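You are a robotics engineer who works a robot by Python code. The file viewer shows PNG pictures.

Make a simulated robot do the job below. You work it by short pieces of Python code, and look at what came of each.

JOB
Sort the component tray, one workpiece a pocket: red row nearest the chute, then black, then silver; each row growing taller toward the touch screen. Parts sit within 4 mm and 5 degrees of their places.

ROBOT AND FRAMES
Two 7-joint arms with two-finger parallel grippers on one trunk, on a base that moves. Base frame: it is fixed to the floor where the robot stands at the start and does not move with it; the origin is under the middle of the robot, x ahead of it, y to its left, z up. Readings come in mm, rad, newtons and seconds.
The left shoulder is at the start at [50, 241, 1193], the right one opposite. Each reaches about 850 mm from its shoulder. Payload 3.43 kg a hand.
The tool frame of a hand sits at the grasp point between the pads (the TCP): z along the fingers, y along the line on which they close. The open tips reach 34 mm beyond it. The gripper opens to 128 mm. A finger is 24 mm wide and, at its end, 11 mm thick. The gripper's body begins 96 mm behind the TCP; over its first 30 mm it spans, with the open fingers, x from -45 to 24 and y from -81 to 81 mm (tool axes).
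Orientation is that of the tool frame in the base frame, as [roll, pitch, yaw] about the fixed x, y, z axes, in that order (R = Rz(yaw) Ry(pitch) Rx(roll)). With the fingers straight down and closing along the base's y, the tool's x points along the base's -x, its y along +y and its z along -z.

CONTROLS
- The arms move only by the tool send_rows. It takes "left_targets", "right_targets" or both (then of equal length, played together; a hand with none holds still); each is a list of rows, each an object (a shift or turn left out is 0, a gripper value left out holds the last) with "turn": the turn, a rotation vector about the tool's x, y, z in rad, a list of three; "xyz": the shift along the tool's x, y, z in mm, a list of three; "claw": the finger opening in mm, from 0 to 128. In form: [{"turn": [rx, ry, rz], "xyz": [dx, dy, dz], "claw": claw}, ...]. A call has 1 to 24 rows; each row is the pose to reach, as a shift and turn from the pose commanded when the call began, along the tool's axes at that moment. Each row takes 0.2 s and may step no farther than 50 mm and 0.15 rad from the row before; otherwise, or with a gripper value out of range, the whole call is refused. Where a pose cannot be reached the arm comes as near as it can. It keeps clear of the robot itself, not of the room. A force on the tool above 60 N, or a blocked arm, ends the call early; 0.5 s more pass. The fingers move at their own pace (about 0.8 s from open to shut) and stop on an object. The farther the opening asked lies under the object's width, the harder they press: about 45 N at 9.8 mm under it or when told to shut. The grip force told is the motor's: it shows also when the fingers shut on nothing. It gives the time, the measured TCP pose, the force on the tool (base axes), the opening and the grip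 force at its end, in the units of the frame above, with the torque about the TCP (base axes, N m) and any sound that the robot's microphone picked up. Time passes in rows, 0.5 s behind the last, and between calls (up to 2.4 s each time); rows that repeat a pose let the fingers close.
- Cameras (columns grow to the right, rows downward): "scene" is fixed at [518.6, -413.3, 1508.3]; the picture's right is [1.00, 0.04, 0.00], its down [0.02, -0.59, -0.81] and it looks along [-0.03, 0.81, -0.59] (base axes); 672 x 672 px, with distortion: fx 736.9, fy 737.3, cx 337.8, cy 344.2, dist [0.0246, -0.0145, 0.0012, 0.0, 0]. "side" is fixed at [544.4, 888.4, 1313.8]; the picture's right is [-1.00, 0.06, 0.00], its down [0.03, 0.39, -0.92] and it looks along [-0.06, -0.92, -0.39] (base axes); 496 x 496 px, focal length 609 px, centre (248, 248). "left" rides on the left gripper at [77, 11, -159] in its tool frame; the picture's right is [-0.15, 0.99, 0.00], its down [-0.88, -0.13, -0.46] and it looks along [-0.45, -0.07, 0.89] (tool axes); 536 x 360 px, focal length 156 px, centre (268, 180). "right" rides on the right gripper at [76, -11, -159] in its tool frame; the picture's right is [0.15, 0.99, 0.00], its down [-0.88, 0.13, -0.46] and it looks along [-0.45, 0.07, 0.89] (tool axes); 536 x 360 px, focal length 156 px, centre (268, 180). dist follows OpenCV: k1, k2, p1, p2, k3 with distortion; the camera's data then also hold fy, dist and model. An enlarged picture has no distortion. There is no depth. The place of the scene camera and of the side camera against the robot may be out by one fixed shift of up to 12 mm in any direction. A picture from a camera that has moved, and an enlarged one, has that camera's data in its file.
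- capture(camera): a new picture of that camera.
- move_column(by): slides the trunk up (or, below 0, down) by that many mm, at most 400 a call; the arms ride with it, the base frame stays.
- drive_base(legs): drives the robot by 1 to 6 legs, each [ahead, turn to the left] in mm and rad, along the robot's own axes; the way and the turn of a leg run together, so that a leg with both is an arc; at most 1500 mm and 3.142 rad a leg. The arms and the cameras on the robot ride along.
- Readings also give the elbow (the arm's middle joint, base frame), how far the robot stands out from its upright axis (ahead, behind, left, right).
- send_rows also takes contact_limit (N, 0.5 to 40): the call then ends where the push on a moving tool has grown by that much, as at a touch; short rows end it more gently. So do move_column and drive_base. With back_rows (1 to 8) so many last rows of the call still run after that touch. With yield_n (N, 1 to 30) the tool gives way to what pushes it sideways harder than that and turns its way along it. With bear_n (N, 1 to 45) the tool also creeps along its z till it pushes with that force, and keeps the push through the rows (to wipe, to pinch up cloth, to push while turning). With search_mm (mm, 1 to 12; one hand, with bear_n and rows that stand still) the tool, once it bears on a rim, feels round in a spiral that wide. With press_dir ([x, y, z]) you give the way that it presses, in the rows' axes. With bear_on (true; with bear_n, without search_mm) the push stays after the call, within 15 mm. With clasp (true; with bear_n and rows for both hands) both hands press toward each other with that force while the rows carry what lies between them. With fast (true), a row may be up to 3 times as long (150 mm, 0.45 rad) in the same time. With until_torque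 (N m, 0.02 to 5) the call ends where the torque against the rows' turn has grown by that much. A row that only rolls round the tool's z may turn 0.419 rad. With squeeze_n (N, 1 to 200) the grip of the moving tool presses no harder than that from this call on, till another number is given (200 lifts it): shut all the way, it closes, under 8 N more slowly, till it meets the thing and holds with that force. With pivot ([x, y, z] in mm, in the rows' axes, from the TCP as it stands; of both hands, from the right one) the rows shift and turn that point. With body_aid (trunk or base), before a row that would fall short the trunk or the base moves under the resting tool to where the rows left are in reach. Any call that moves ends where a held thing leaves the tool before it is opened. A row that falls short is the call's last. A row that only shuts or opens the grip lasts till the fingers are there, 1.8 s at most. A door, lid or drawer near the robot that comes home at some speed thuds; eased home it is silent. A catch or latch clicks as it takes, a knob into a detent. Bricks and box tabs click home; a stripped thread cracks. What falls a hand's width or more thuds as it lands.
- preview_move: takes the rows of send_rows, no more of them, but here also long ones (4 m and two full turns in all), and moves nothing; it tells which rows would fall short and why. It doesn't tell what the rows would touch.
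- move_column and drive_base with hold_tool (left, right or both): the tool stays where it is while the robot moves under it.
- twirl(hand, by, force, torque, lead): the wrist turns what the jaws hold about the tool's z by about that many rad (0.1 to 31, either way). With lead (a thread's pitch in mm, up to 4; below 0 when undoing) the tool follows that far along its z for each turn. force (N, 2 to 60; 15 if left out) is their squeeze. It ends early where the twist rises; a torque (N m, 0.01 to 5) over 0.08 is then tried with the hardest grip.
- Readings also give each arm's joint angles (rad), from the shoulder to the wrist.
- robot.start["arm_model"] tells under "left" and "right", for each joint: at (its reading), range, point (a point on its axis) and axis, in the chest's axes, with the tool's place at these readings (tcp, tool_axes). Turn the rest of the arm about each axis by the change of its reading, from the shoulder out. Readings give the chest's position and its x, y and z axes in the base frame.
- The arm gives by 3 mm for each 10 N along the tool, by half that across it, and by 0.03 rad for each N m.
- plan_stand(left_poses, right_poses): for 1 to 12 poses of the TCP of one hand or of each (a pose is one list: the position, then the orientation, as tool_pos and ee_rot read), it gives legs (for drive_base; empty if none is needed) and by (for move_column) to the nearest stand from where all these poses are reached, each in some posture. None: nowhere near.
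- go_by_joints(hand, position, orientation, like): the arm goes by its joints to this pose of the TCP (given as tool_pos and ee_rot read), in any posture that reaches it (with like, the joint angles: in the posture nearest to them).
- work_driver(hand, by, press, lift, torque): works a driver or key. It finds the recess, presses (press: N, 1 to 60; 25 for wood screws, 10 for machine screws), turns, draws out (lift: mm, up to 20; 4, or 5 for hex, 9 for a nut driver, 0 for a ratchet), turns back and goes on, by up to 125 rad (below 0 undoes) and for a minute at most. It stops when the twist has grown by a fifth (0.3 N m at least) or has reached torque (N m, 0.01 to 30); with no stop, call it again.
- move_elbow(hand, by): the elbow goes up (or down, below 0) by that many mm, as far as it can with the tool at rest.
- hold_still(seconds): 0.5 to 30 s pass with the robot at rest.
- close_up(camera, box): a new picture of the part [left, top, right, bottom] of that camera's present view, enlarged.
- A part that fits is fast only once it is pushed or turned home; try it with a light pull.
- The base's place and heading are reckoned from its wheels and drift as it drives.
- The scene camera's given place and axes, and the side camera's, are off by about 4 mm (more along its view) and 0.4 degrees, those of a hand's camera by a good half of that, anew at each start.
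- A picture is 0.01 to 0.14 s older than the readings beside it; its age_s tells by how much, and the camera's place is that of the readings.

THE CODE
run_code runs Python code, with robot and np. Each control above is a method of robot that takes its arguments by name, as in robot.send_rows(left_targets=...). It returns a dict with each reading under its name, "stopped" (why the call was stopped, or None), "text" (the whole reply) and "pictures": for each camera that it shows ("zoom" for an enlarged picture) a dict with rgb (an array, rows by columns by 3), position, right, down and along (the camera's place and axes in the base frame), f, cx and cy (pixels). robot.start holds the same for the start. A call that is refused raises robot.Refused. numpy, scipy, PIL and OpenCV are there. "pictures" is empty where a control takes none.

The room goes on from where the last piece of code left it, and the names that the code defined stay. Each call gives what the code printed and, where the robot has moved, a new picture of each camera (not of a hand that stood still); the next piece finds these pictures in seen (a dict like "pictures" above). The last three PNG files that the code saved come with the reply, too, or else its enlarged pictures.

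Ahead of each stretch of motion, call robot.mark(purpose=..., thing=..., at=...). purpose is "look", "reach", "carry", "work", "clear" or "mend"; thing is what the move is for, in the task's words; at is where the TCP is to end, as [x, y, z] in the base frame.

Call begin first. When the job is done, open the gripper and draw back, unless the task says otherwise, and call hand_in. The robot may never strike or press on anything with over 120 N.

Request:
begin()

```text
The code runs in /workdir/runs/start0.
clock: 0.0
left_tool_pos: [322.1, 381.9, 1088.0]
left_ee_rot: [3.141, 0.002, -3.14]
left_contact_force: [0.3, 0.9, 0.7]
left_torque: [0.02, -0.02, -0.04]
left_width: 127.7
left_gripper_force: 0.0
left_joint angles: [0.082, 1.946, 0.175, 2.121, 2.025, -1.585, 0.572]
left_elbow: [57.8, 528.0, 1311.8]
right_tool_pos: [304.2, 6.0, 1190.3]
right_ee_rot: [3.141, -0.001, 3.141]
right_contact_force: [0.4, 0.1, 0.6]
right_torque: [-0.01, 0.0, -0.01]
right_width: 128.0
right_gripper_force: 0.1
right_joint angles: [1.92, 0.145, -1.147, 1.738, -1.119, 1.95, -1.386]
right_elbow: [338.5, -267.4, 1305.9]
trunk travel left (down, up): [-364.0, 37.0]
robot x, y, heading: [-0.3, 0.6, 0.002]
stands out: [401.0, 280.0, 601.0, 326.0]
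chest position: [-1.0, -1.0, 1193.1]
chest axes: [[1.0, 0.0, 0.0], [0.0, 1.0, 0.0], [0.0, 0.0, 1.0]]
at 0 s; pictures: scene, right, left, side
```

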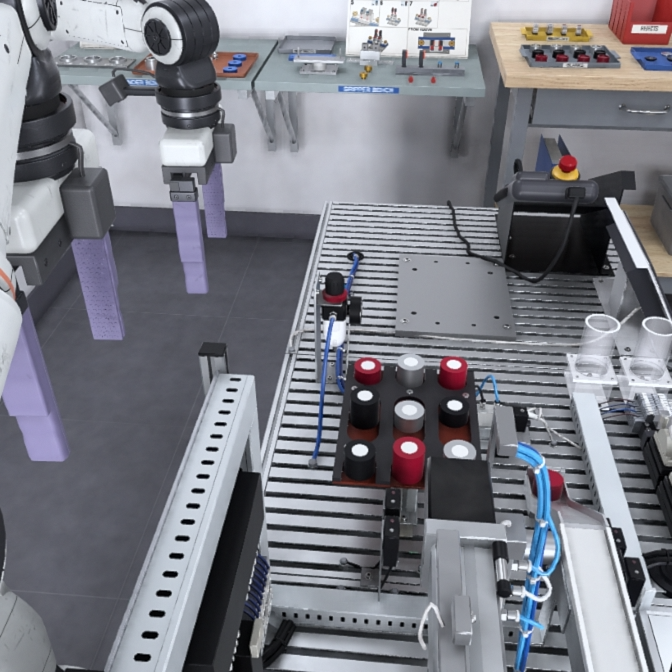

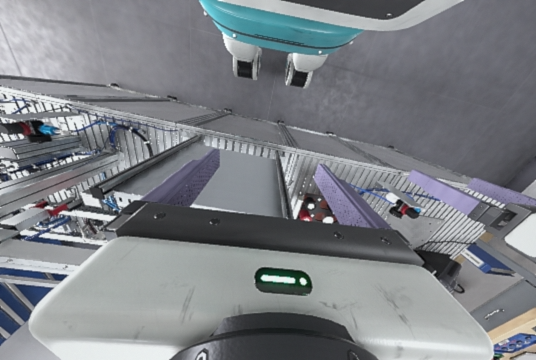

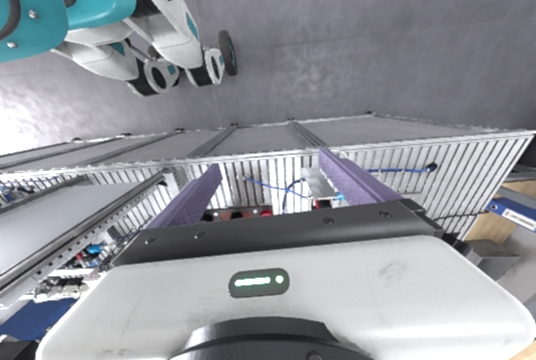

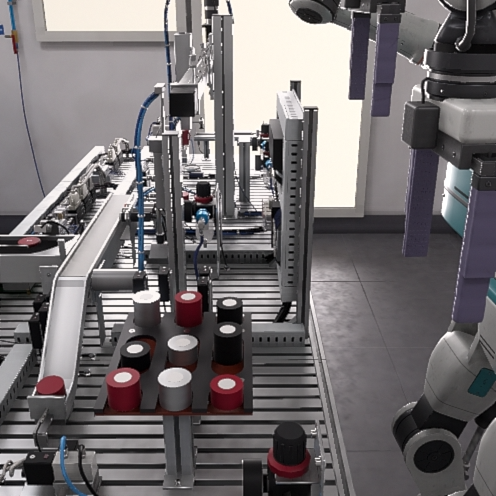

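```python
import json
print(robot.start.keys())
for k,v in robot.start['pictures'].items():
    print(k, {a:b for a,b in v.items() if a!='rgb'})
print(robot.start['arm_model'])
from PIL import Image
z1=robot.close_up(camera='scene', box=[320,335,490,505])
z2=robot.close_up(camera='side', box=[85,265,265,445])
z3=robot.close_up(camera='scene', box=[300,150,672,522])
for i,z in enumerate([z1,z2,z3]):
    p=z['pictures']['zoom']
    print(p['rgb'].shape,{a:b for a,b in p.items() if a!='rgb'})
    Image.fromarray(p['rgb']).save(f'z{i}.png')
```

```text
dict_keys(['stopped', 'text', 'clock', 'left_tool_pos', 'left_ee_rot', 'left_contact_force', 'left_torque', 'left_width', 'left_gripper_force', 'left_joint angles', 'left_elbow', 'right_tool_pos', 'right_ee_rot', 'right_contact_force', 'right_torque', 'right_width', 'right_gripper_force', 'right_joint angles', 'right_elbow', 'trunk travel left (down, up)', 'robot x, y, heading', 'stands out', 'chest position', 'chest axes', 'pictures', 'arm_model'])
scene {'position': array([ 518.6, -413.3, 1508.3]), 'right': array([0.9991, 0.0423, 0.    ]), 'down': array([ 0.0248, -0.5856, -0.8102]), 'along': array([-0.0343,  0.8095, -0.5861]), 'f': 736.9, 'cx': 337.8, 'cy': 344.2, 'fy': 737.3, 'dist': array([ 0.0246, -0.0145,  0.0012,  0.    ,  0.    ]), 'model': 'radial', 'age_s': 0.079}
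right {'position': array([ 229.1,   -3.3, 1348.8]), 'right': array([-0.146 ,  0.9893,  0.0011]), 'down': array([0.8802, 0.1294, 0.4567]), 'along': array([ 0.4518,  0.0677, -0.8896]), 'f': 155.7, 'cx': 268.0, 'cy': 180.0, 'age_s': 0.054}
left {'position': array([ 245.9,  392.1, 1247.6]), 'right': array([ 1.450e-01,  9.894e-01, -6.000e-04]), 'down': array([ 0.881 , -0.1288,  0.4553]), 'along': array([ 0.4504, -0.0665, -0.8903]), 'f': 155.7, 'cx': 268.0, 'cy': 180.0, 'age_s': 0.025}
side {'position': array([ 544.4,  888.4, 1313.8]), 'right': array([-0.9979,  0.0645,  0.    ]), 'down': array([ 0.0251,  0.3878, -0.9214]), 'along': array([-0.0594, -0.9195, -0.3887]), 'f': 609.0, 'cx': 248.0, 'cy': 248.0, 'age_s': 0.106}
{'left': {'at': [0.08221, 1.94691, 0.17383, 2.12092, 2.02423, -1.58441, 0.57282], 'range': [[-1.15192, 2.96706], [-0.40143, 2.56563], [-2.56563, 2.56563], [0.03491, 2.51327], [-2.86234, 2.86234], [-2.00713, 2.00713], [-3.00197, 3.00197]], 'point': [[50.0, 176.8, 0.0], [50.0, 241.2, 0.0], [47.2, 327.6, 34.0], [60.0, 528.2, 118.3], [150.4, 491.5, 128.4], [322.0, 381.3, 131.4], [322.1, 381.3, 76.4]], 'axis': [[0.0, -1.0, 0.0], [0.9966, 0.0, 0.0821], [0.0302, -0.9301, -0.3661], [0.2476, 0.3618, -0.8988], [-0.8413, 0.5404, -0.0143], [-0.5404, -0.8414, -0.0002], [-0.0007, 0.0001, 1.0]], 'slides': [False, False, False, False, False, False, False], 'tcp': [322.2, 381.3, -104.6], 'tool_axes': [[-1.0, -0.0018, -0.0007], [-0.0018, 1.0, -0.0001], [0.0007, -0.0001, -1.0]]}, 'right': {'at': [1.91986, 0.14556, -1.14616, 1.73817, -1.11893, 1.94901, -1.38492], 'range': [[-1.15192, 2.96706], [-0.40143, 2.56563], [-2.56563, 2.56563], [0.03491, 2.51327], [-2.86234, 2.86234], [-2.00713, 2.00713], [-3.00197, 3.00197]], 'point': [[50.0, -176.7, 0.0], [50.0, -241.1, 0.0], [136.5, -254.6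, 31.5], [337.9, -268.1, 113.6], [339.7, -180.3, 157.2], [304.7, 6.0, 232.6], [304.7, 6.0, 177.6]], 'axis': [[0.0, -1.0, 0.0], [0.3421, 0.0, -0.9397], [0.9297, -0.1451, 0.3385], [-0.3679, -0.4076, 0.8358], [-0.1714, 0.9131, 0.3699], [-0.9828, -0.1845, -0.0002], [0.0, 0.0007, -1.0]], 'slides': [False, False, False, False, False, False, False], 'tcp': [304.7, 6.2, -3.4], 'tool_axes': [[-1.0, 0.0003, 0.0], [0.0003, 1.0, 0.0007], [0.0, 0.0007, -1.0]]}}
(672, 672, 3) {'position': array([ 518.6, -413.3, 1508.3]), 'right': array([0.9991, 0.0423, 0.    ]), 'down': array([ 0.0248, -0.5856, -0.8102]), 'along': array([-0.0343,  0.8095, -0.5861]), 'f': 2915.6, 'cx': 70.4, 'cy': 36.8, 'age_s': 0.079}
(496, 496, 3) {'position': array([ 544.4,  888.4, 1313.8]), 'right': array([-0.9979,  0.0645,  0.    ]), 'down': array([ 0.0251,  0.3878, -0.9214]), 'along': array([-0.0594, -0.9195, -0.3887]), 'f': 1678.0, 'cx': 449.2, 'cy': -46.8, 'age_s': 0.106}
(672, 672, 3) {'position': array([ 518.6, -413.3, 1508.3]), 'right': array([0.9991, 0.0423, 0.    ]), 'down': array([ 0.0248, -0.5856, -0.8102]), 'along': array([-0.0343,  0.8095, -0.5861]), 'f': 1333.9, 'cx': 68.9, 'cy': 351.0, 'age_s': 0.079}
at 0 s; pictures: z0.png, z1.png, z2.png
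```

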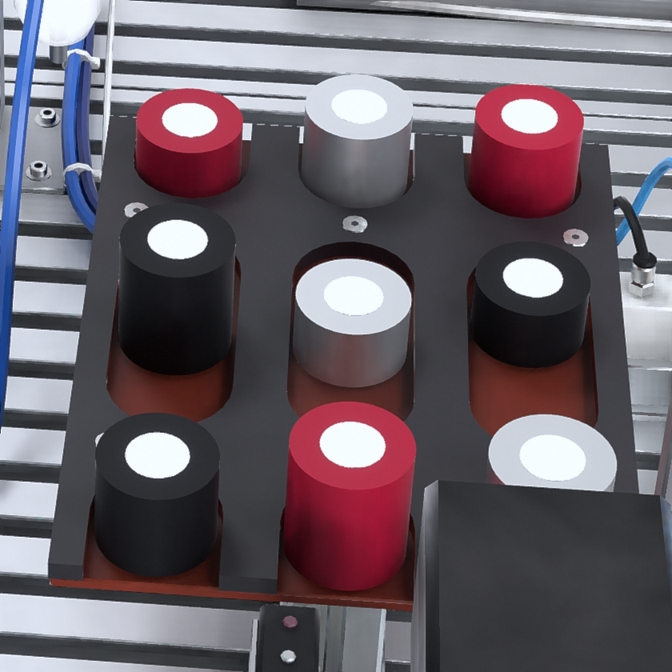

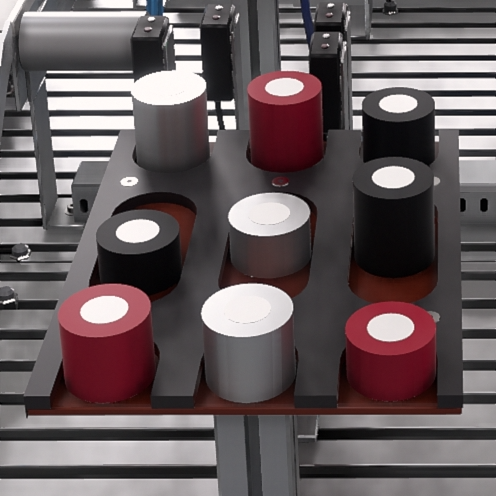

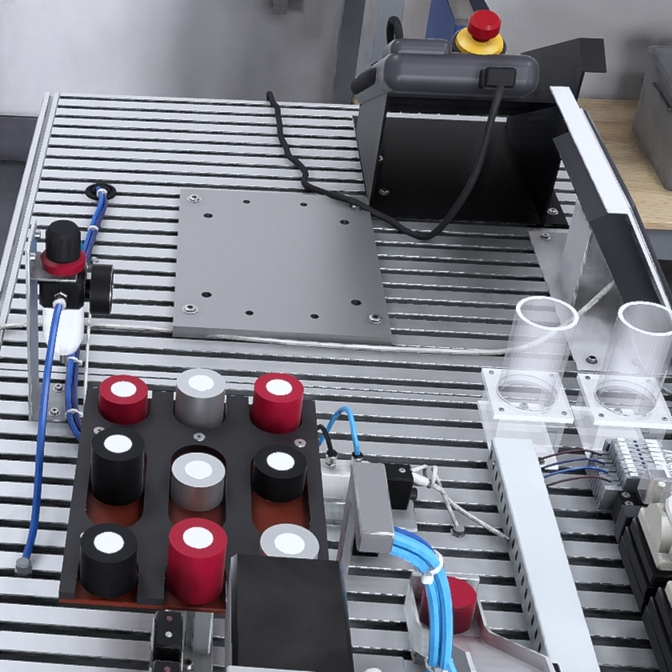

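```python
import cv2
def ray(p,u,v):
    x=(u-p['cx'])/p['f']; y=(v-p['cy'])/p.get('fy',p['f'])
    if 'dist' in p:
        K=np.array([[p['f'],0,p['cx']],[0,p['fy'],p['cy']],[0,0,1]])
        x,y=cv2.undistortPoints(np.array([[[u,v]]],float),K,np.array(p['dist']))[0,0]
    d=np.array(p['along'])+x*np.array(p['right'])+y*np.array(p['down'])
    return np.array(p['position'],float), d/np.linalg.norm(d)
def proj(p,X):
    d=np.array(X,float)-p['position']
    z=d@p['along']; x=d@p['right']/z; y=d@p['down']/z
    if 'dist' in p:
        k1,k2,p1,p2,k3=p['dist']; r2=x*x+y*y; s=1+k1*r2+k2*r2*r2+k3*r2**3
        x,y=x*s+2*p1*x*y+p2*(r2+2*x*x), y*s+p1*(r2+2*y*y)+2*p2*x*y
    return np.stack([p['cx']+p['f']*x, p['cy']+p.get('fy',p['f'])*y],-1)
def tri(rays):
    A=np.zeros((3,3));b=np.zeros(3)
    for o,d in rays:
        M=np.eye(3)-np.outer(d,d);A+=M;b+=M@o
    X=np.linalg.solve(A,b)
    return X,[float(np.linalg.norm(np.cross(X-o,d))) for o,d in rays]
def onz(p,u,v,z):
    o,d=ray(p,u,v); return o+d*(z-o[2])/d[2]
S=z1['pictures']['zoom']; D=z2['pictures']['zoom']
pts={'A3':((189,120),(390,327)),'B3':((359,106),(248,309)),'C3':((529,116),(104,310)),
'A2':((177,239),(393,177)),'B2':((353,295),(268,213)),'C2':((533,277),(137,231)),
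'A1':((157,454),(398,103)),'B1':((352,444),(284,87)),'C1':((552,457),(168,86))}
for k,(a,b) in pts.items():
    X,e=tri([ray(S,*a),ray(D,*b)]); print(k,X.round(1),np.round(e,1))
for nm,a,b in [('cornA3',(109,116),(462,394)),('cornC3',(608,144),(25,393)),('cornA1',(50,565),(458,129)),('screw',(575,238),(0,0))]:
    X,e=tri([ray(S,*a),ray(D,*b)]); print(nm,X.round(1),np.round(e,1))
for i,(c,b) in enumerate([('scene',[472,130,672,330]),('scene',[400,400,672,672]),('side',[0,0,330,330])]):
    p=robot.close_up(camera=c,box=b)['pictures']['zoom']; Image.fromarray(p['rgb']).save(f'z{i}.png')
    globals()[f'Z{i}']=p
```

```text
A3 [528.8 344.5 927.1] [3.5 3.5]
B3 [583.5 342.9 936.4] [3.3 3.3]
C3 [638.4 340.5 936.3] [3.5 3.5]
A2 [525.1 261.9 945.4] [3. 3.]
B2 [579.  259.4 927.7] [3.3 3.3]
C2 [634.2 270.6 927.6] [3.2 3.2]
A1 [520.4 178.4 936.8] [2.6 2.6]
B1 [574.2 175.9 945.6] [2.7 2.7]
C1 [628.9 172.9 946.1] [2.9 2.9]
cornA3 [502.2 366.3 911. ] [3.6 3.6]
cornC3 [668.  358.  912.3] [3.3 3.3]
cornA1 [490.8 159.3 911.2] [2.2 2.2]
screw [ 663.6  213.3 1002.6] [33.9 33.9]
at 0 s; pictures: z0.png, z1.png, z2.png
```

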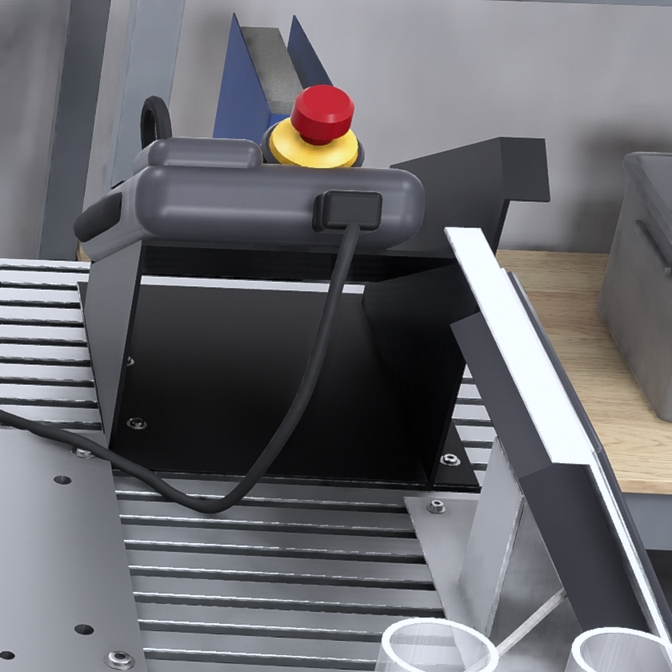

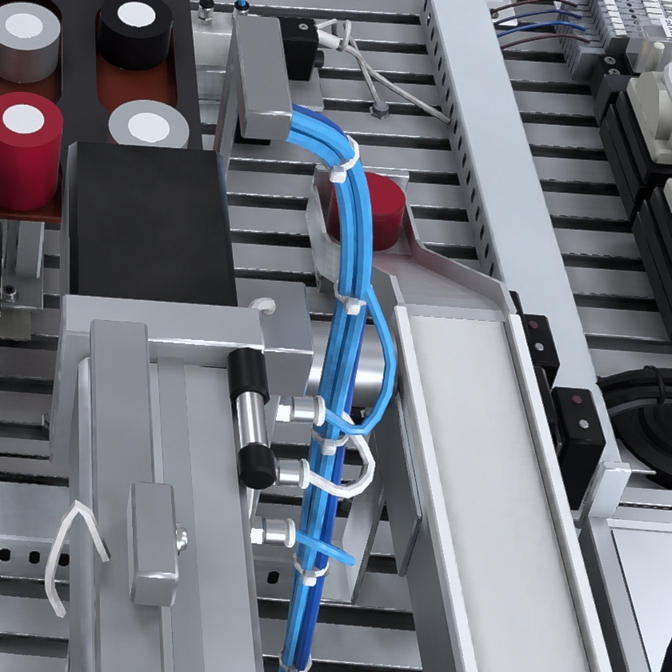

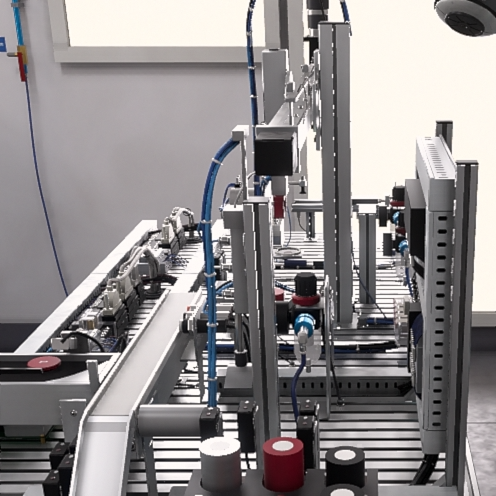

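```python
def cu(c,b,name):
    p=robot.close_up(camera=c,box=b)['pictures']['zoom']; Image.fromarray(p['rgb']).save(name+'.png'); return p
F0=cu('scene',[150,185,270,305],'f0')
F1=cu('scene',[0,310,160,470],'f1')
F2=cu('side',[386,230,496,340],'f2')
```

```text
at 0 s; pictures: f0.png, f1.png, f2.png
```

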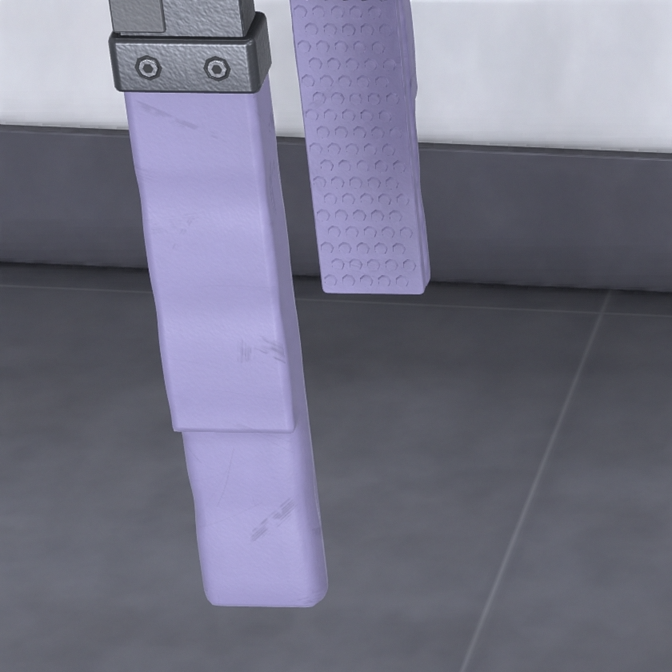

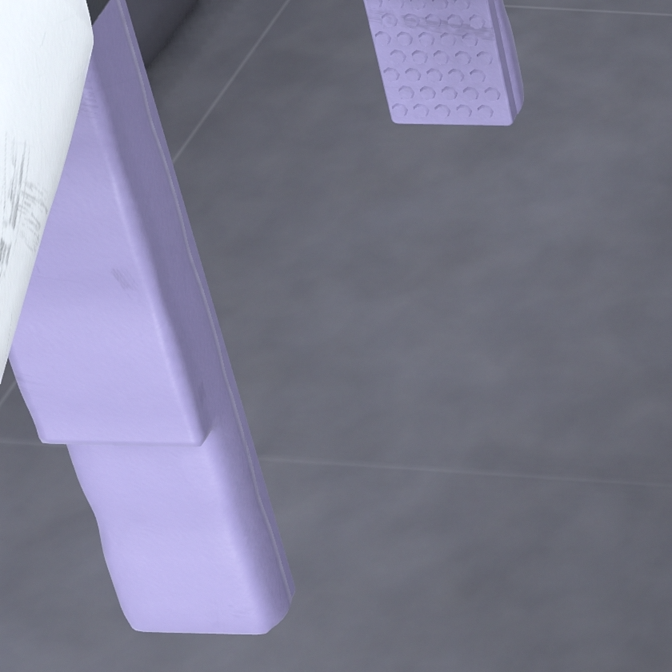

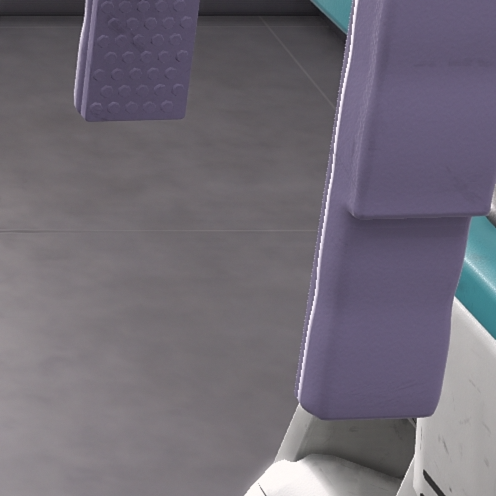

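```python
F3=cu('side',[330,50,413,133],'f3')
F4=cu('left',[180,160,330,240],'f4')
F5=cu('right',[270,170,360,230],'f5')
```

```text
at 0 s; pictures: f3.png, f4.png, f5.png
```

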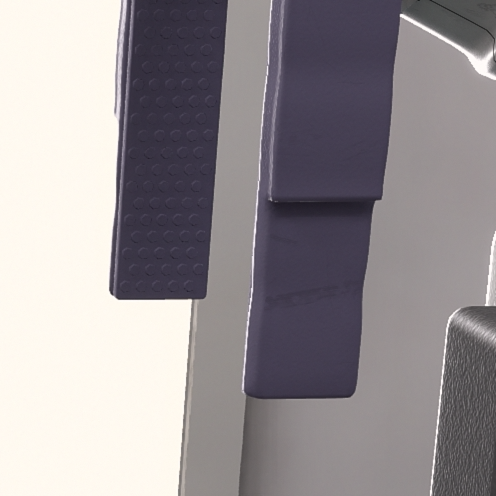

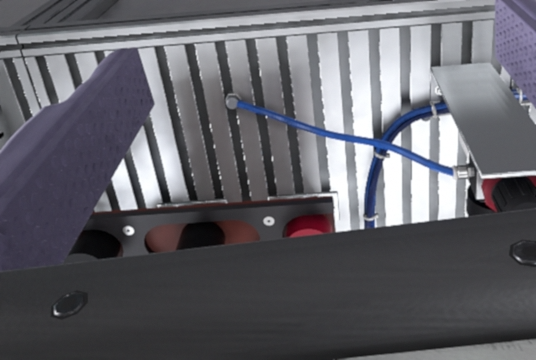

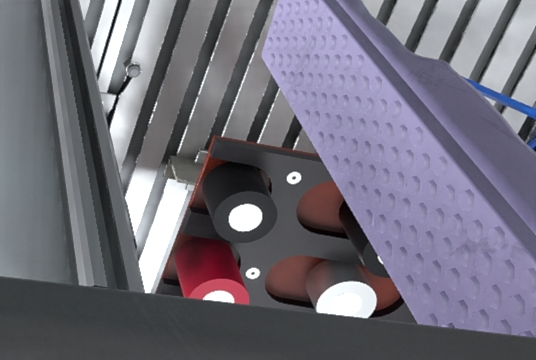

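```python
from scipy.spatial.transform import Rotation as Rot
from scipy.optimize import least_squares
st=robot.start
def Rof(rpy): return Rot.from_euler('xyz',rpy).as_matrix()
def toolpt(r,hand,v): return np.array(r[hand+'_tool_pos'])+Rof(r[hand+'_ee_rot'])@np.array(v,float)
known=[('scene',F0,(373.5,293),toolpt(st,'left',[0,63.9,34])),
('scene',F1,(452.5,124.5),toolpt(st,'right',[0,64,34])),
('side',F2,(135.5,120.5),toolpt(st,'left',[0,-63.9,34])),
('side',F3,(160,299),toolpt(st,'right',[0,-64,34]))]
for c,p,uv,X in known:
    q=proj(p,X); dist=np.linalg.norm(X-p['position']); print(c,uv,q.round(1),((np.array(uv)-q)*dist/p['f']).round(1))
# high zoom mosaics
def zoom_at(cam,X,half):
    base=robot.capture(camera=cam)['pictures'][cam]
    u,v=proj(base,X); H,W=base['rgb'].shape[:2]
    hv=half*H/W
    return robot.close_up(camera=cam,box=[float(u-half),float(v-hv),float(u+half),float(v+hv)])['pictures']['zoom']
P0={k:tri([ray(S,*a),ray(D,*b)])[0] for k,(a,b) in pts.items()}
ZS={k:zoom_at('scene',X-[0,0,12],45) for k,X in P0.items()}
ZD={k:zoom_at('side',X-[0,0,12],41) for k,X in P0.items()}
def mosaic(dct,order,name,sz=400):
    rows=[np.hstack([cv2.resize(dct[k]['rgb'],(sz,sz),interpolation=cv2.INTER_AREA) for k in r]) for r in order]
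    Image.fromarray(np.vstack(rows)).save(name)
mosaic(ZS,[['A3','B3','C3'],['A2','B2','C2'],['A1','B1','C1']],'ms.png')
mosaic(ZD,[['C1','B1','A1'],['C2','B2','A2'],['C3','B3','A3']],'md.png')
```

```text
scene (373.5, 293) [368.8 294.6] [ 1.1 -0.4]
scene (452.5, 124.5) [423.5 127.7] [ 5.9 -0.7]
side (135.5, 120.5) [172.6 135.6] [-9.  -3.6]
side (160, 299) [197.7 306.3] [-10.3  -2. ]
at 0 s; pictures: ms.png, md.png
```

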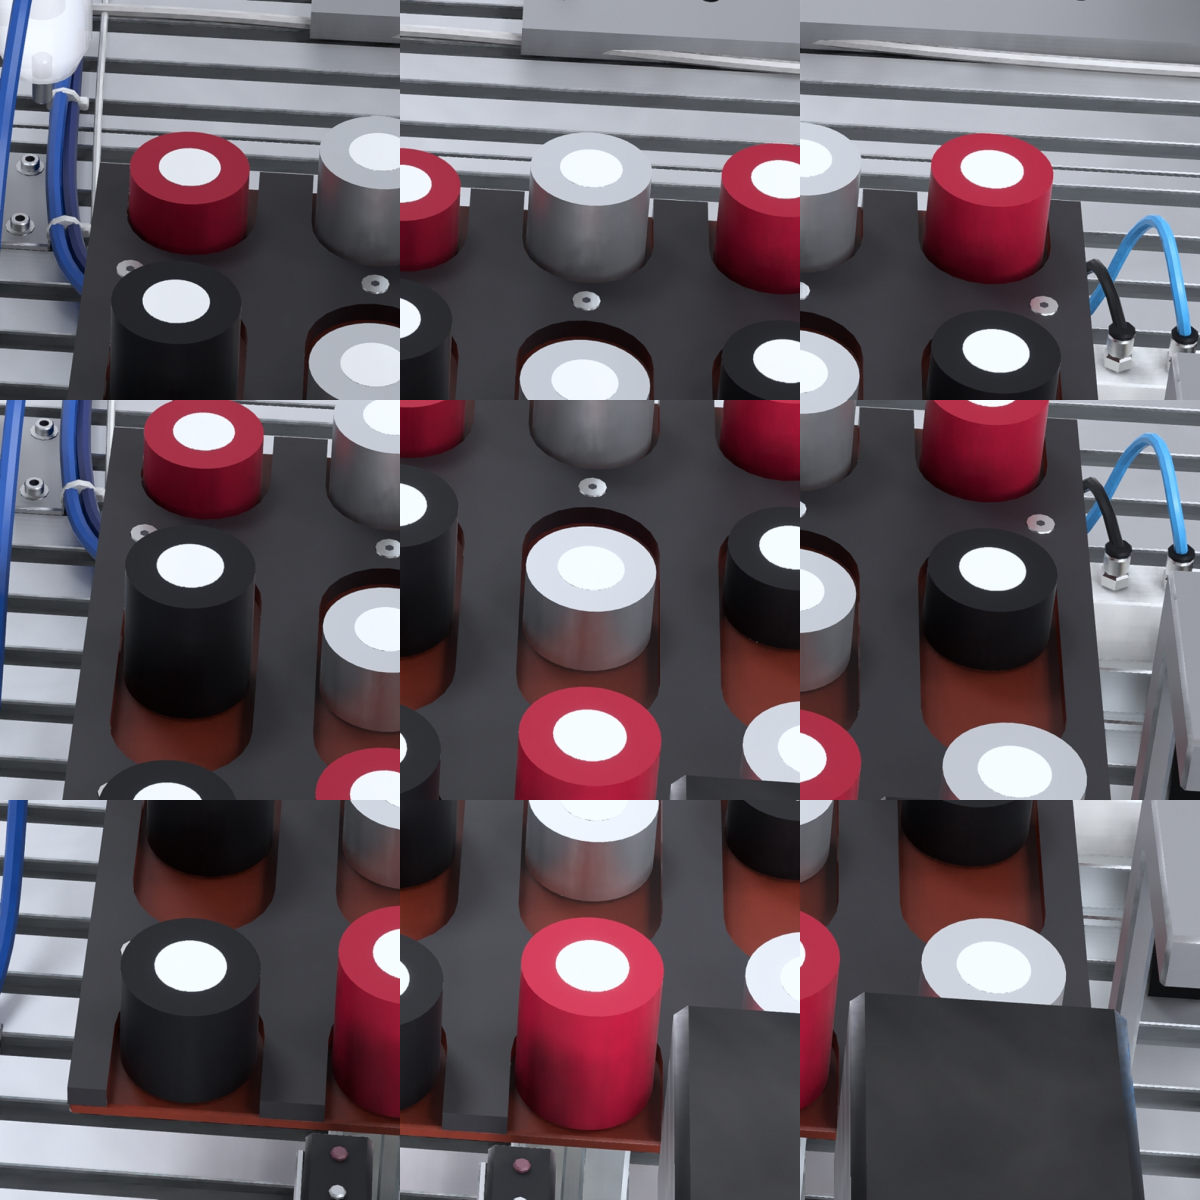

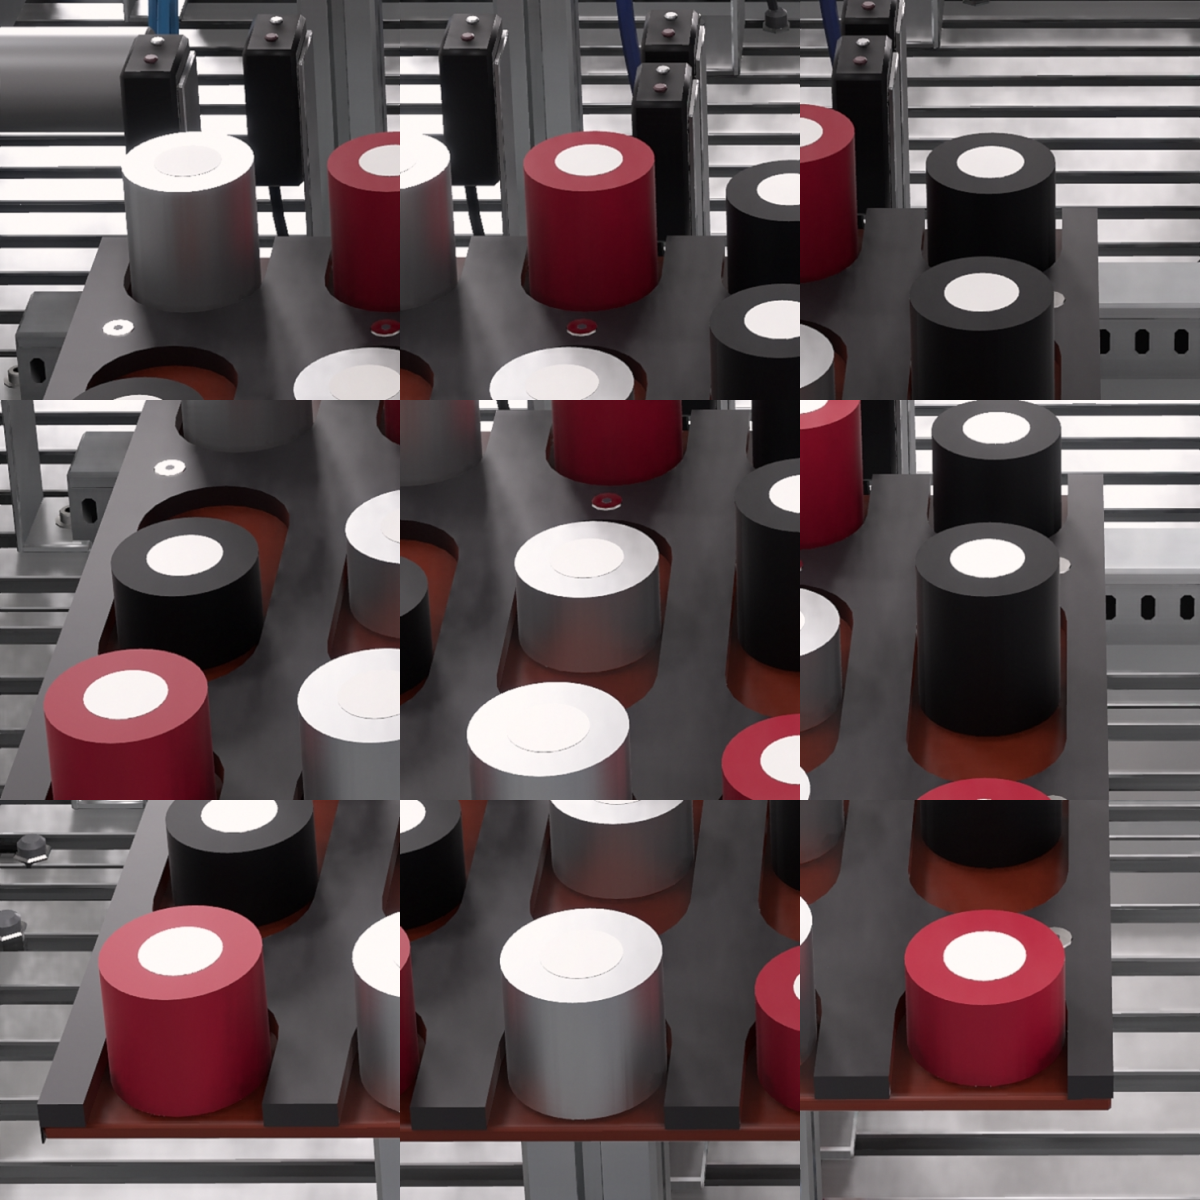

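```python
def dot_center(p,uv,thr=232):
    im=p['rgb'].astype(np.float32); m=cv2.GaussianBlur(im.min(2),(0,0),1.0)
    u,v=int(round(uv[0])),int(round(uv[1]))
    c=np.median(m[v-3:v+4,u-3:u+4])
    b=(m>min(thr,c-14)).astype(np.uint8)
    n,lab=cv2.connectedComponents(b); k=lab[v,u]
    cn=max(cv2.findContours((lab==k).astype(np.uint8),cv2.RETR_EXTERNAL,cv2.CHAIN_APPROX_NONE)[0],key=len)
    return cv2.fitEllipse(cn)
obs=[]  # (cam, pic, uv, name, sigma_px)
manD={'C1':(188,160.3),'B2':(187.7,158.3),'B3':(181.5,154.8)}
for k,X in P0.items():
    e=dot_center(ZS[k],np.array([191,167])*672/400); obs.append(('scene',ZS[k],e[0],k,1.0))
    if k in manD: uv=np.array(manD[k])*496/400; e2=None
    else: e2=dot_center(ZD[k],np.array([186,158])*496/400,200); uv=e2[0]
    obs.append(('side',ZD[k],uv,k,1.0))
    print(k,np.round(e[0],1),np.round(e[1],1),np.round(uv,1),None if e2 is None else np.round(e2[1],1))
# hand cam observations
obs+= [('right',F5,(245.3,217.3),'A1',1.0),('right',F5,(346,301.5),'B2',2.0),
       ('right',F5,(293.8,177.5),'sA1',1.0),('right',F5,(253,273.5),'sB1',1.0),
       ('left',F4,(128.5,230.5),'sA1',1.0),('left',F4,(268.5,221),'sA3',1.0),
       ('side',ZD['B1'],np.array([181.5,327.3])*1.24,'sB1',1.5),
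       ('scene',ZS['A3'],np.array([129.5,268.7])*1.68,'sA3',2),
       ('left',F4,(332,196),'cA3',2.0),('scene',S,(109,116),'cA3',2),('side',ZD['A3'],np.array([313,276.5])*1.24,'cA3',2)]
names=sorted({o[3] for o in obs})
def corr(p,c):
    q=dict(p); R=Rot.from_rotvec(c[3:6]).as_matrix()
    q['position']=np.array(p['position'])+c[:3]
    for a in('right','down','along'): q[a]=R@np.array(p[a])
    return q
cams=['scene','side','left','right']
X0=np.concatenate([tri([ray(o[1],*o[2]) for o in obs if o[3]==n])[0] for n in names])
def unpack(x):
    sh=x[:3]; C={c:x[3+6*i:9+6*i].copy() for i,c in enumerate(cams)}
    raw={c:v.copy() for c,v in C.items()}
    for c in('scene','side'): C[c][:3]+=sh
    return sh,raw,C,{n:x[27+3*i:30+3*i] for i,n in enumerate(names)}
def res(x):
    sh,raw,C,P=unpack(x); r=[sh/6]
    for c in cams:
        s=1 if c in('scene','side') else .55
        r+= [raw[c][:3]/(3*s), raw[c][3:]/(0.0045*s)]
    for c,p,uv,X in known:
        r.append((proj(corr(p,C[c]),X)-uv-0.5)*np.linalg.norm(X-p['position'])/p['f']/0.6)
    for c,p,uv,n,s in obs: r.append((proj(corr(p,C[c]),P[n])-uv-0.5)/s)
    for g in (['A3','B2','C2'],['B3','C3','A1'],['A2','B1','C1']):
        z=np.array([P[k][2] for k in g]); r.append((z-z.mean())/0.3)
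    return np.concatenate(r)
sol=least_squares(res,np.concatenate([np.zeros(27),X0]),x_scale='jac')
sh,raw,C,P=unpack(sol.x)
cov=np.linalg.inv(sol.jac.T@sol.jac); sd=np.sqrt(np.diag(cov))
print(sh.round(1),{c:(v[:3].round(1),np.degrees(v[3:]).round(2)) for c,v in raw.items()}, sol.cost)
for i,n in enumerate(names): print(n,P[n].round(1),sd[27+3*i:30+3*i].round(1))
print(res(sol.x)[27:].round(1))
```

```text
A3 [318.5 280.2] [ 59.6 100.6] [228.6 192.8] [ 58.7 100.4]
B3 [321.1 282.1] [ 60.8 103.2] [225.1 192. ] None
C3 [322.5 283.8] [ 59.7 102.9] [223.2 186.8] [ 57.2 104.1]
A2 [319.4 278. ] [ 69.2 109.3] [232.  195.8] [45.6 90.7]
B2 [320.8 281.4] [ 71.9 111.8] [232.7 196.3] None
C2 [323.2 283.6] [ 68.1 109.2] [228.6 192.1] [47.3 93. ]
A1 [320.  278.6] [ 81.9 117.9] [235.8 200.4] [36.7 80.8]
B1 [322.9 278.3] [ 82.5 120.6] [233.6 197.9] [36.  81.2]
C1 [325.3 280.6] [ 83.9 124.5] [233.1 198.8] None
[-8.7  0.4 -2.4] {'scene': (array([-2.5, -2.1,  0.8]), array([ 0.1 , -0.16, -0.54])), 'side': (array([ 0.4,  2.2, -1.4]), array([-0.12,  0.  , -0.04])), 'left': (array([-0.2, -0.6,  0.1]), array([ 0.  ,  0.01, -0.06])), 'right': (array([-0.2, -1.5, -0.7]), array([-0.07,  0.04, -0.05]))} 13.68409942699917
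A1 [513.9 179.7 933.8] [0.7 1.  0.7]
A2 [519.1 263.6 942.8] [0.7 1.  0.7]
A3 [523.2 346.9 924.6] [0.7 1.  0.8]
B1 [567.8 176.4 942.9] [0.8 1.1 0.8]
B2 [572.9 260.5 924.7] [0.8 1.1 0.8]
B3 [578.2 344.5 933.6] [0.8 1.1 0.8]
C1 [622.7 173.1 942.9] [0.9 1.2 0.8]
C2 [628.4 270.8 924.8] [0.9 1.2 0.8]
C3 [633.1 340.9 933.7] [0.9 1.2 0.8]
cA3 [496.5 369.  907.9] [0.7 1.1 0.9]
sA1 [499.3 210.2 910.8] [1.4 1.2 1.9]
sA3 [506.4 317.5 909.8] [0.7 1.4 1.2]
sB1 [570.3 207.  909.2] [0.8 1.2 0.9]
[ 0.7  0.2 -1.1  0.2 -0.8  0.6  0.6 -0.7  0.2 -0.1  0.2 -0.1 -0.2 -0.2
 -0.2 -0.2  0.3 -0.   0.3  0.1  0.3 -0.1  0.3 -0.2 -0.8  0.1 -0.8 -0.
  0.2  0.   0.2  0.1  0.1 -0.1  0.1  0.3  0.3 -0.   0.4  0.1 -0.3  0.1
 -0.4  0.1 -0.6 -0.4  0.2  1.1 -0.   0.3  0.3 -0.6 -0.1 -0.4 -0.4 -0.7
 -0.3 -0.2  0.3 -0.2  0.7  2.1 -0.1  0.6  0.4  0.1 -0.3  0.   0.3 -0.5
  0.   0.4 -0.4  0.1  0.3]
at 0 s; pictures: none, as the robot has not moved
```

```python
Sc=corr(S,C['scene']); Dc=corr(D,C['side'])
sc=corr(st['pictures']['scene'],C['scene']); dc=corr(st['pictures']['side'],C['side'])
def rect(p,z,x0,x1,y0,y1,s=4):
    xs=np.arange(x0,x1,1/s); ys=np.arange(y1,y0,-1/s)
    G=np.stack(list(np.meshgrid(xs,ys))+[np.full((len(ys),len(xs)),z)],-1)
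    uv=proj(p,G).astype(np.float32)-0.5
    return cv2.remap(p['rgb'],uv[...,0],uv[...,1],cv2.INTER_CUBIC)
ims=[]
for p in(Sc,Dc):
    im=rect(p,908.3,475,675,140,380); im=(255*(im/255.)**0.6).astype(np.uint8)
    for k in pts:
        c=(int((P[k][0]-475)*4),int((380-P[k][1])*4)); cv2.circle(im,c,72,(0,255,0),1); cv2.circle(im,c,2,(0,255,0),1)
    ims.append(im)
Image.fromarray(np.hstack(ims)).save('rect.png')
# overlay top and bottom circles
ims=[]
for cam,k,Z in[('scene','B1',ZS),('scene','B2',ZS),('side','B3',ZD)]:
    p=corr(Z[k],C[cam]); im=p['rgb'].copy()
    for z in(P[k][2]-0.7,902):
        for a in np.linspace(0,2*np.pi,36):
            u,v=proj(p,[P[k][0]+18*np.cos(a),P[k][1]+18*np.sin(a),z]); cv2.circle(im,(int(u),int(v)),1,(0,255,0),-1)
    ims.append(cv2.resize(im,(672,672)))
Image.fromarray(np.hstack(ims)).save('ov.png')
Z1c=corr(Z1,C['scene']); Z2c=corr(Z2,C['side'])
for nm,a,b in [('motor far-left top',(75,142),(289,139)),('motor far-right top',(217,150),(257,139)),('bracket',(238,17),(243,208)),('bracket2',(278,18),(224,208))]:
    X,e=tri([ray(Z1c,*a),ray(Z2c,*b)]); print(nm,X.round(1),np.round(e,1))
for nm,a,b in [('post',(212,349),(310,107)),('duct far',(236,375),(291,120)),('regulator top',(335,277),(290,430)),('chute part',(549,480),(51,384))]:
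    X,e=tri([ray(sc,*a),ray(dc,*b)]); print(nm,X.round(1),np.round(e,1))
F4c=corr(F4,C['left']); z3c=corr(z3['pictures']['zoom'],C['scene'])
print('table fitting',tri([ray(F4c,231,101),ray(z3c,23,565)]))
```

```text
motor far-left top [ 558.   -68.  1168.3] [1.3 1.3]
motor far-right top [ 592.6  -70.3 1168.7] [0.7 0.7]
bracket [ 610.4   33.8 1123.2] [8.8 8.8]
bracket2 [ 625.7   34.3 1123.1] [6.4 6.4]
post [ 394.8   48.8 1164.7] [0.6 0.6]
duct far [ 416.6   38.8 1146.1] [3.5 3.5]
regulator top [475.  485.4 974.4] [0.4 0.4]
chute part [744.9 225.2 848.7] [0. 0.]
table fitting (array([451.87685497, 286.40206426, 805.64243501]), [0.7728861239779036, 0.772886123978036])
at 0 s; pictures: rect.png
```

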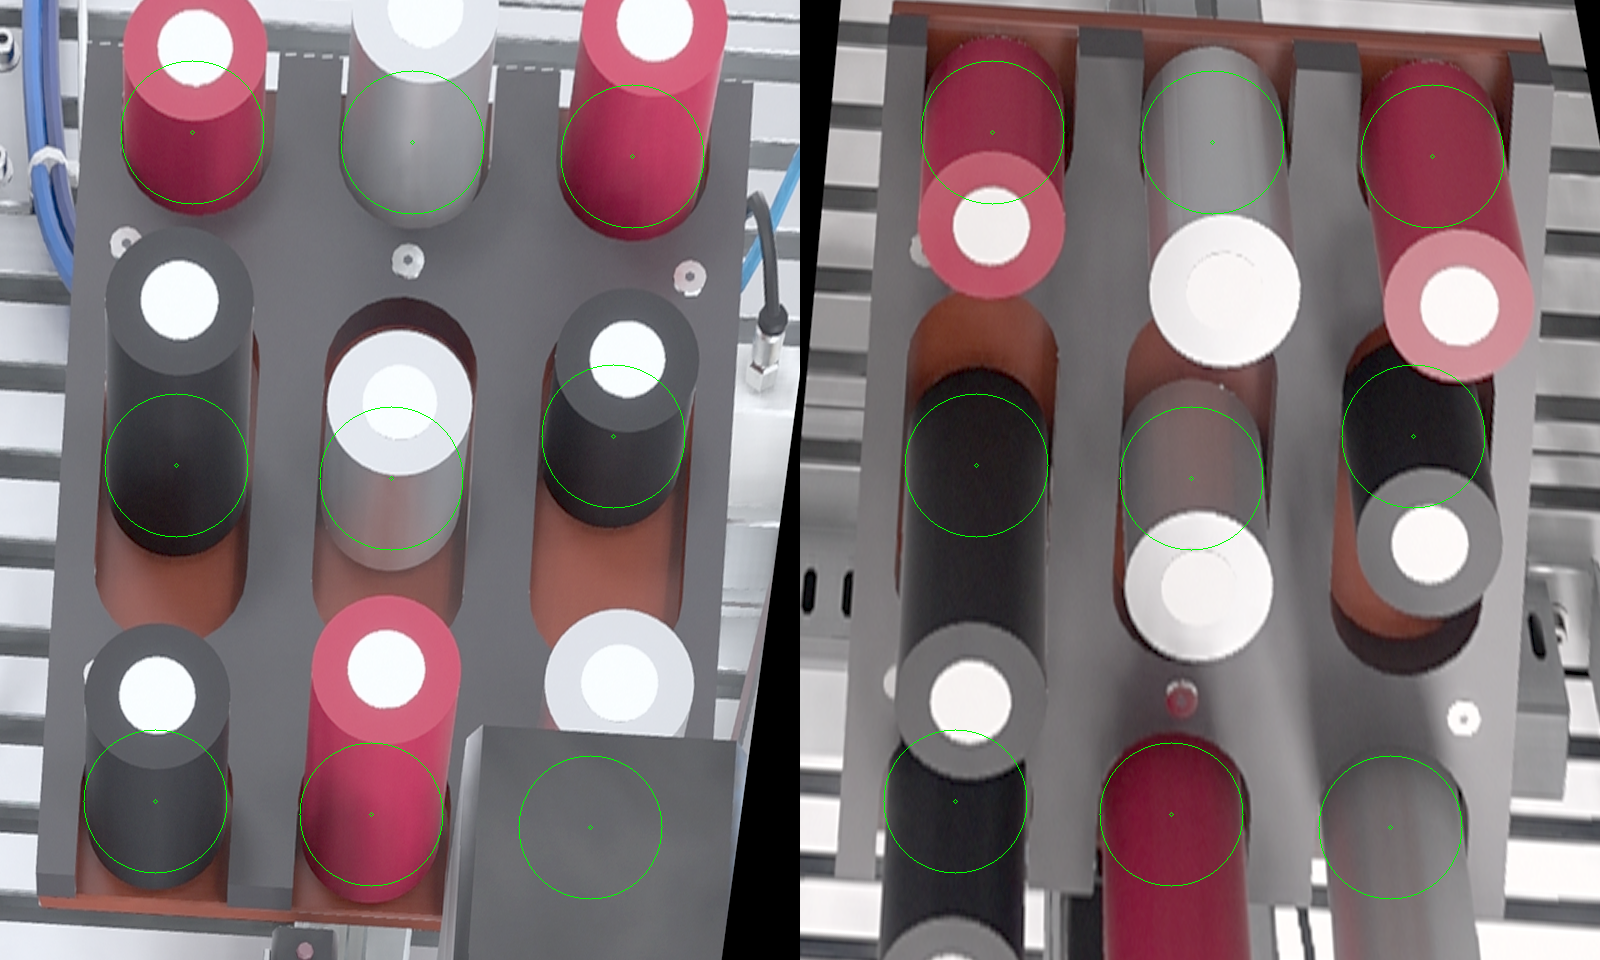

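View /workdir/runs/start0/ov.png

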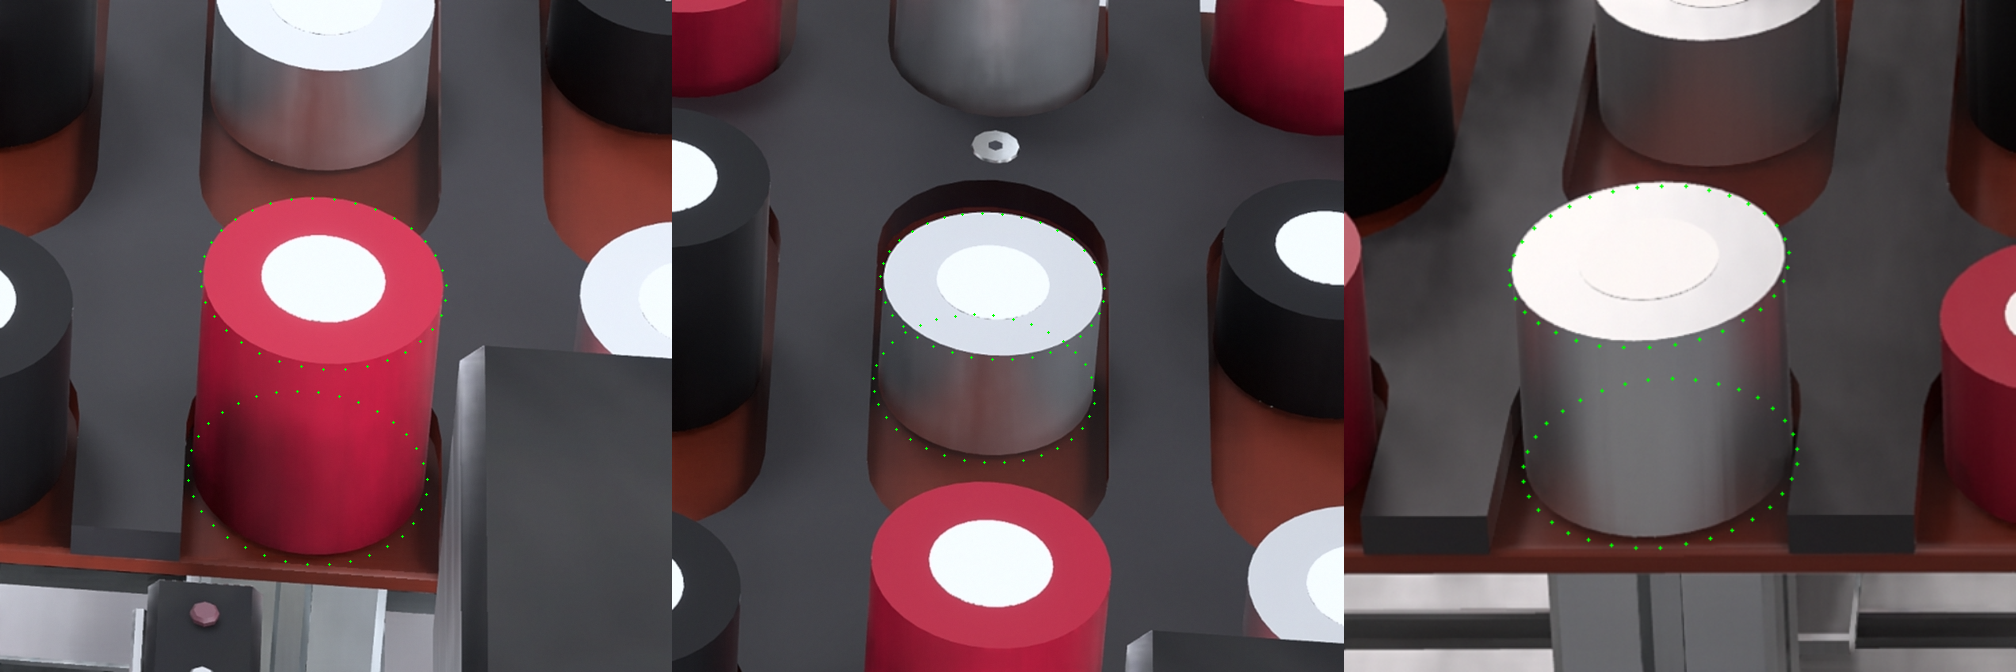

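```python
T0=corr(cu('scene',[300,230,530,400],'t0'),C['scene'])
T1=corr(cu('scene',[85,0,265,200],'t1'),C['scene'])
T2=corr(cu('side',[130,380,350,496],'t2'),C['side'])
print(T0['rgb'].shape,T1['rgb'].shape,T2['rgb'].shape)
for X in ([633,341,947],[623,173,947],[633,341,1000],[590,440,845],[600,490,845],[580,590,860]):
    r=robot.plan_stand(left_poses=[X+[np.pi,0,np.pi]]); print(X,r['text'] if r else r)
```

```text
(672, 672, 3) (672, 672, 3) (496, 496, 3)
[633, 341, 947] legs: [[0.0, -0.524]]
by: 0.0
[623, 173, 947] legs: [[0.0, -0.524]]
by: 0.0
[633, 341, 1000] legs: [[0.0, -0.524]]
by: 0.0
[590, 440, 845] legs: [[0.0, -1.571], [-75.0, 0.0], [0.0, 1.047]]
by: 0.0
[600, 490, 845] legs: [[0.0, 1.326], [309.2, 0.0], [0.0, -1.326]]
by: 0.0
[580, 590, 860] legs: [[0.0, 1.326], [309.2, 0.0], [0.0, -1.326]]
by: 0.0
at 0 s; pictures: scene, side, t0.png, t1.png, t2.png
```

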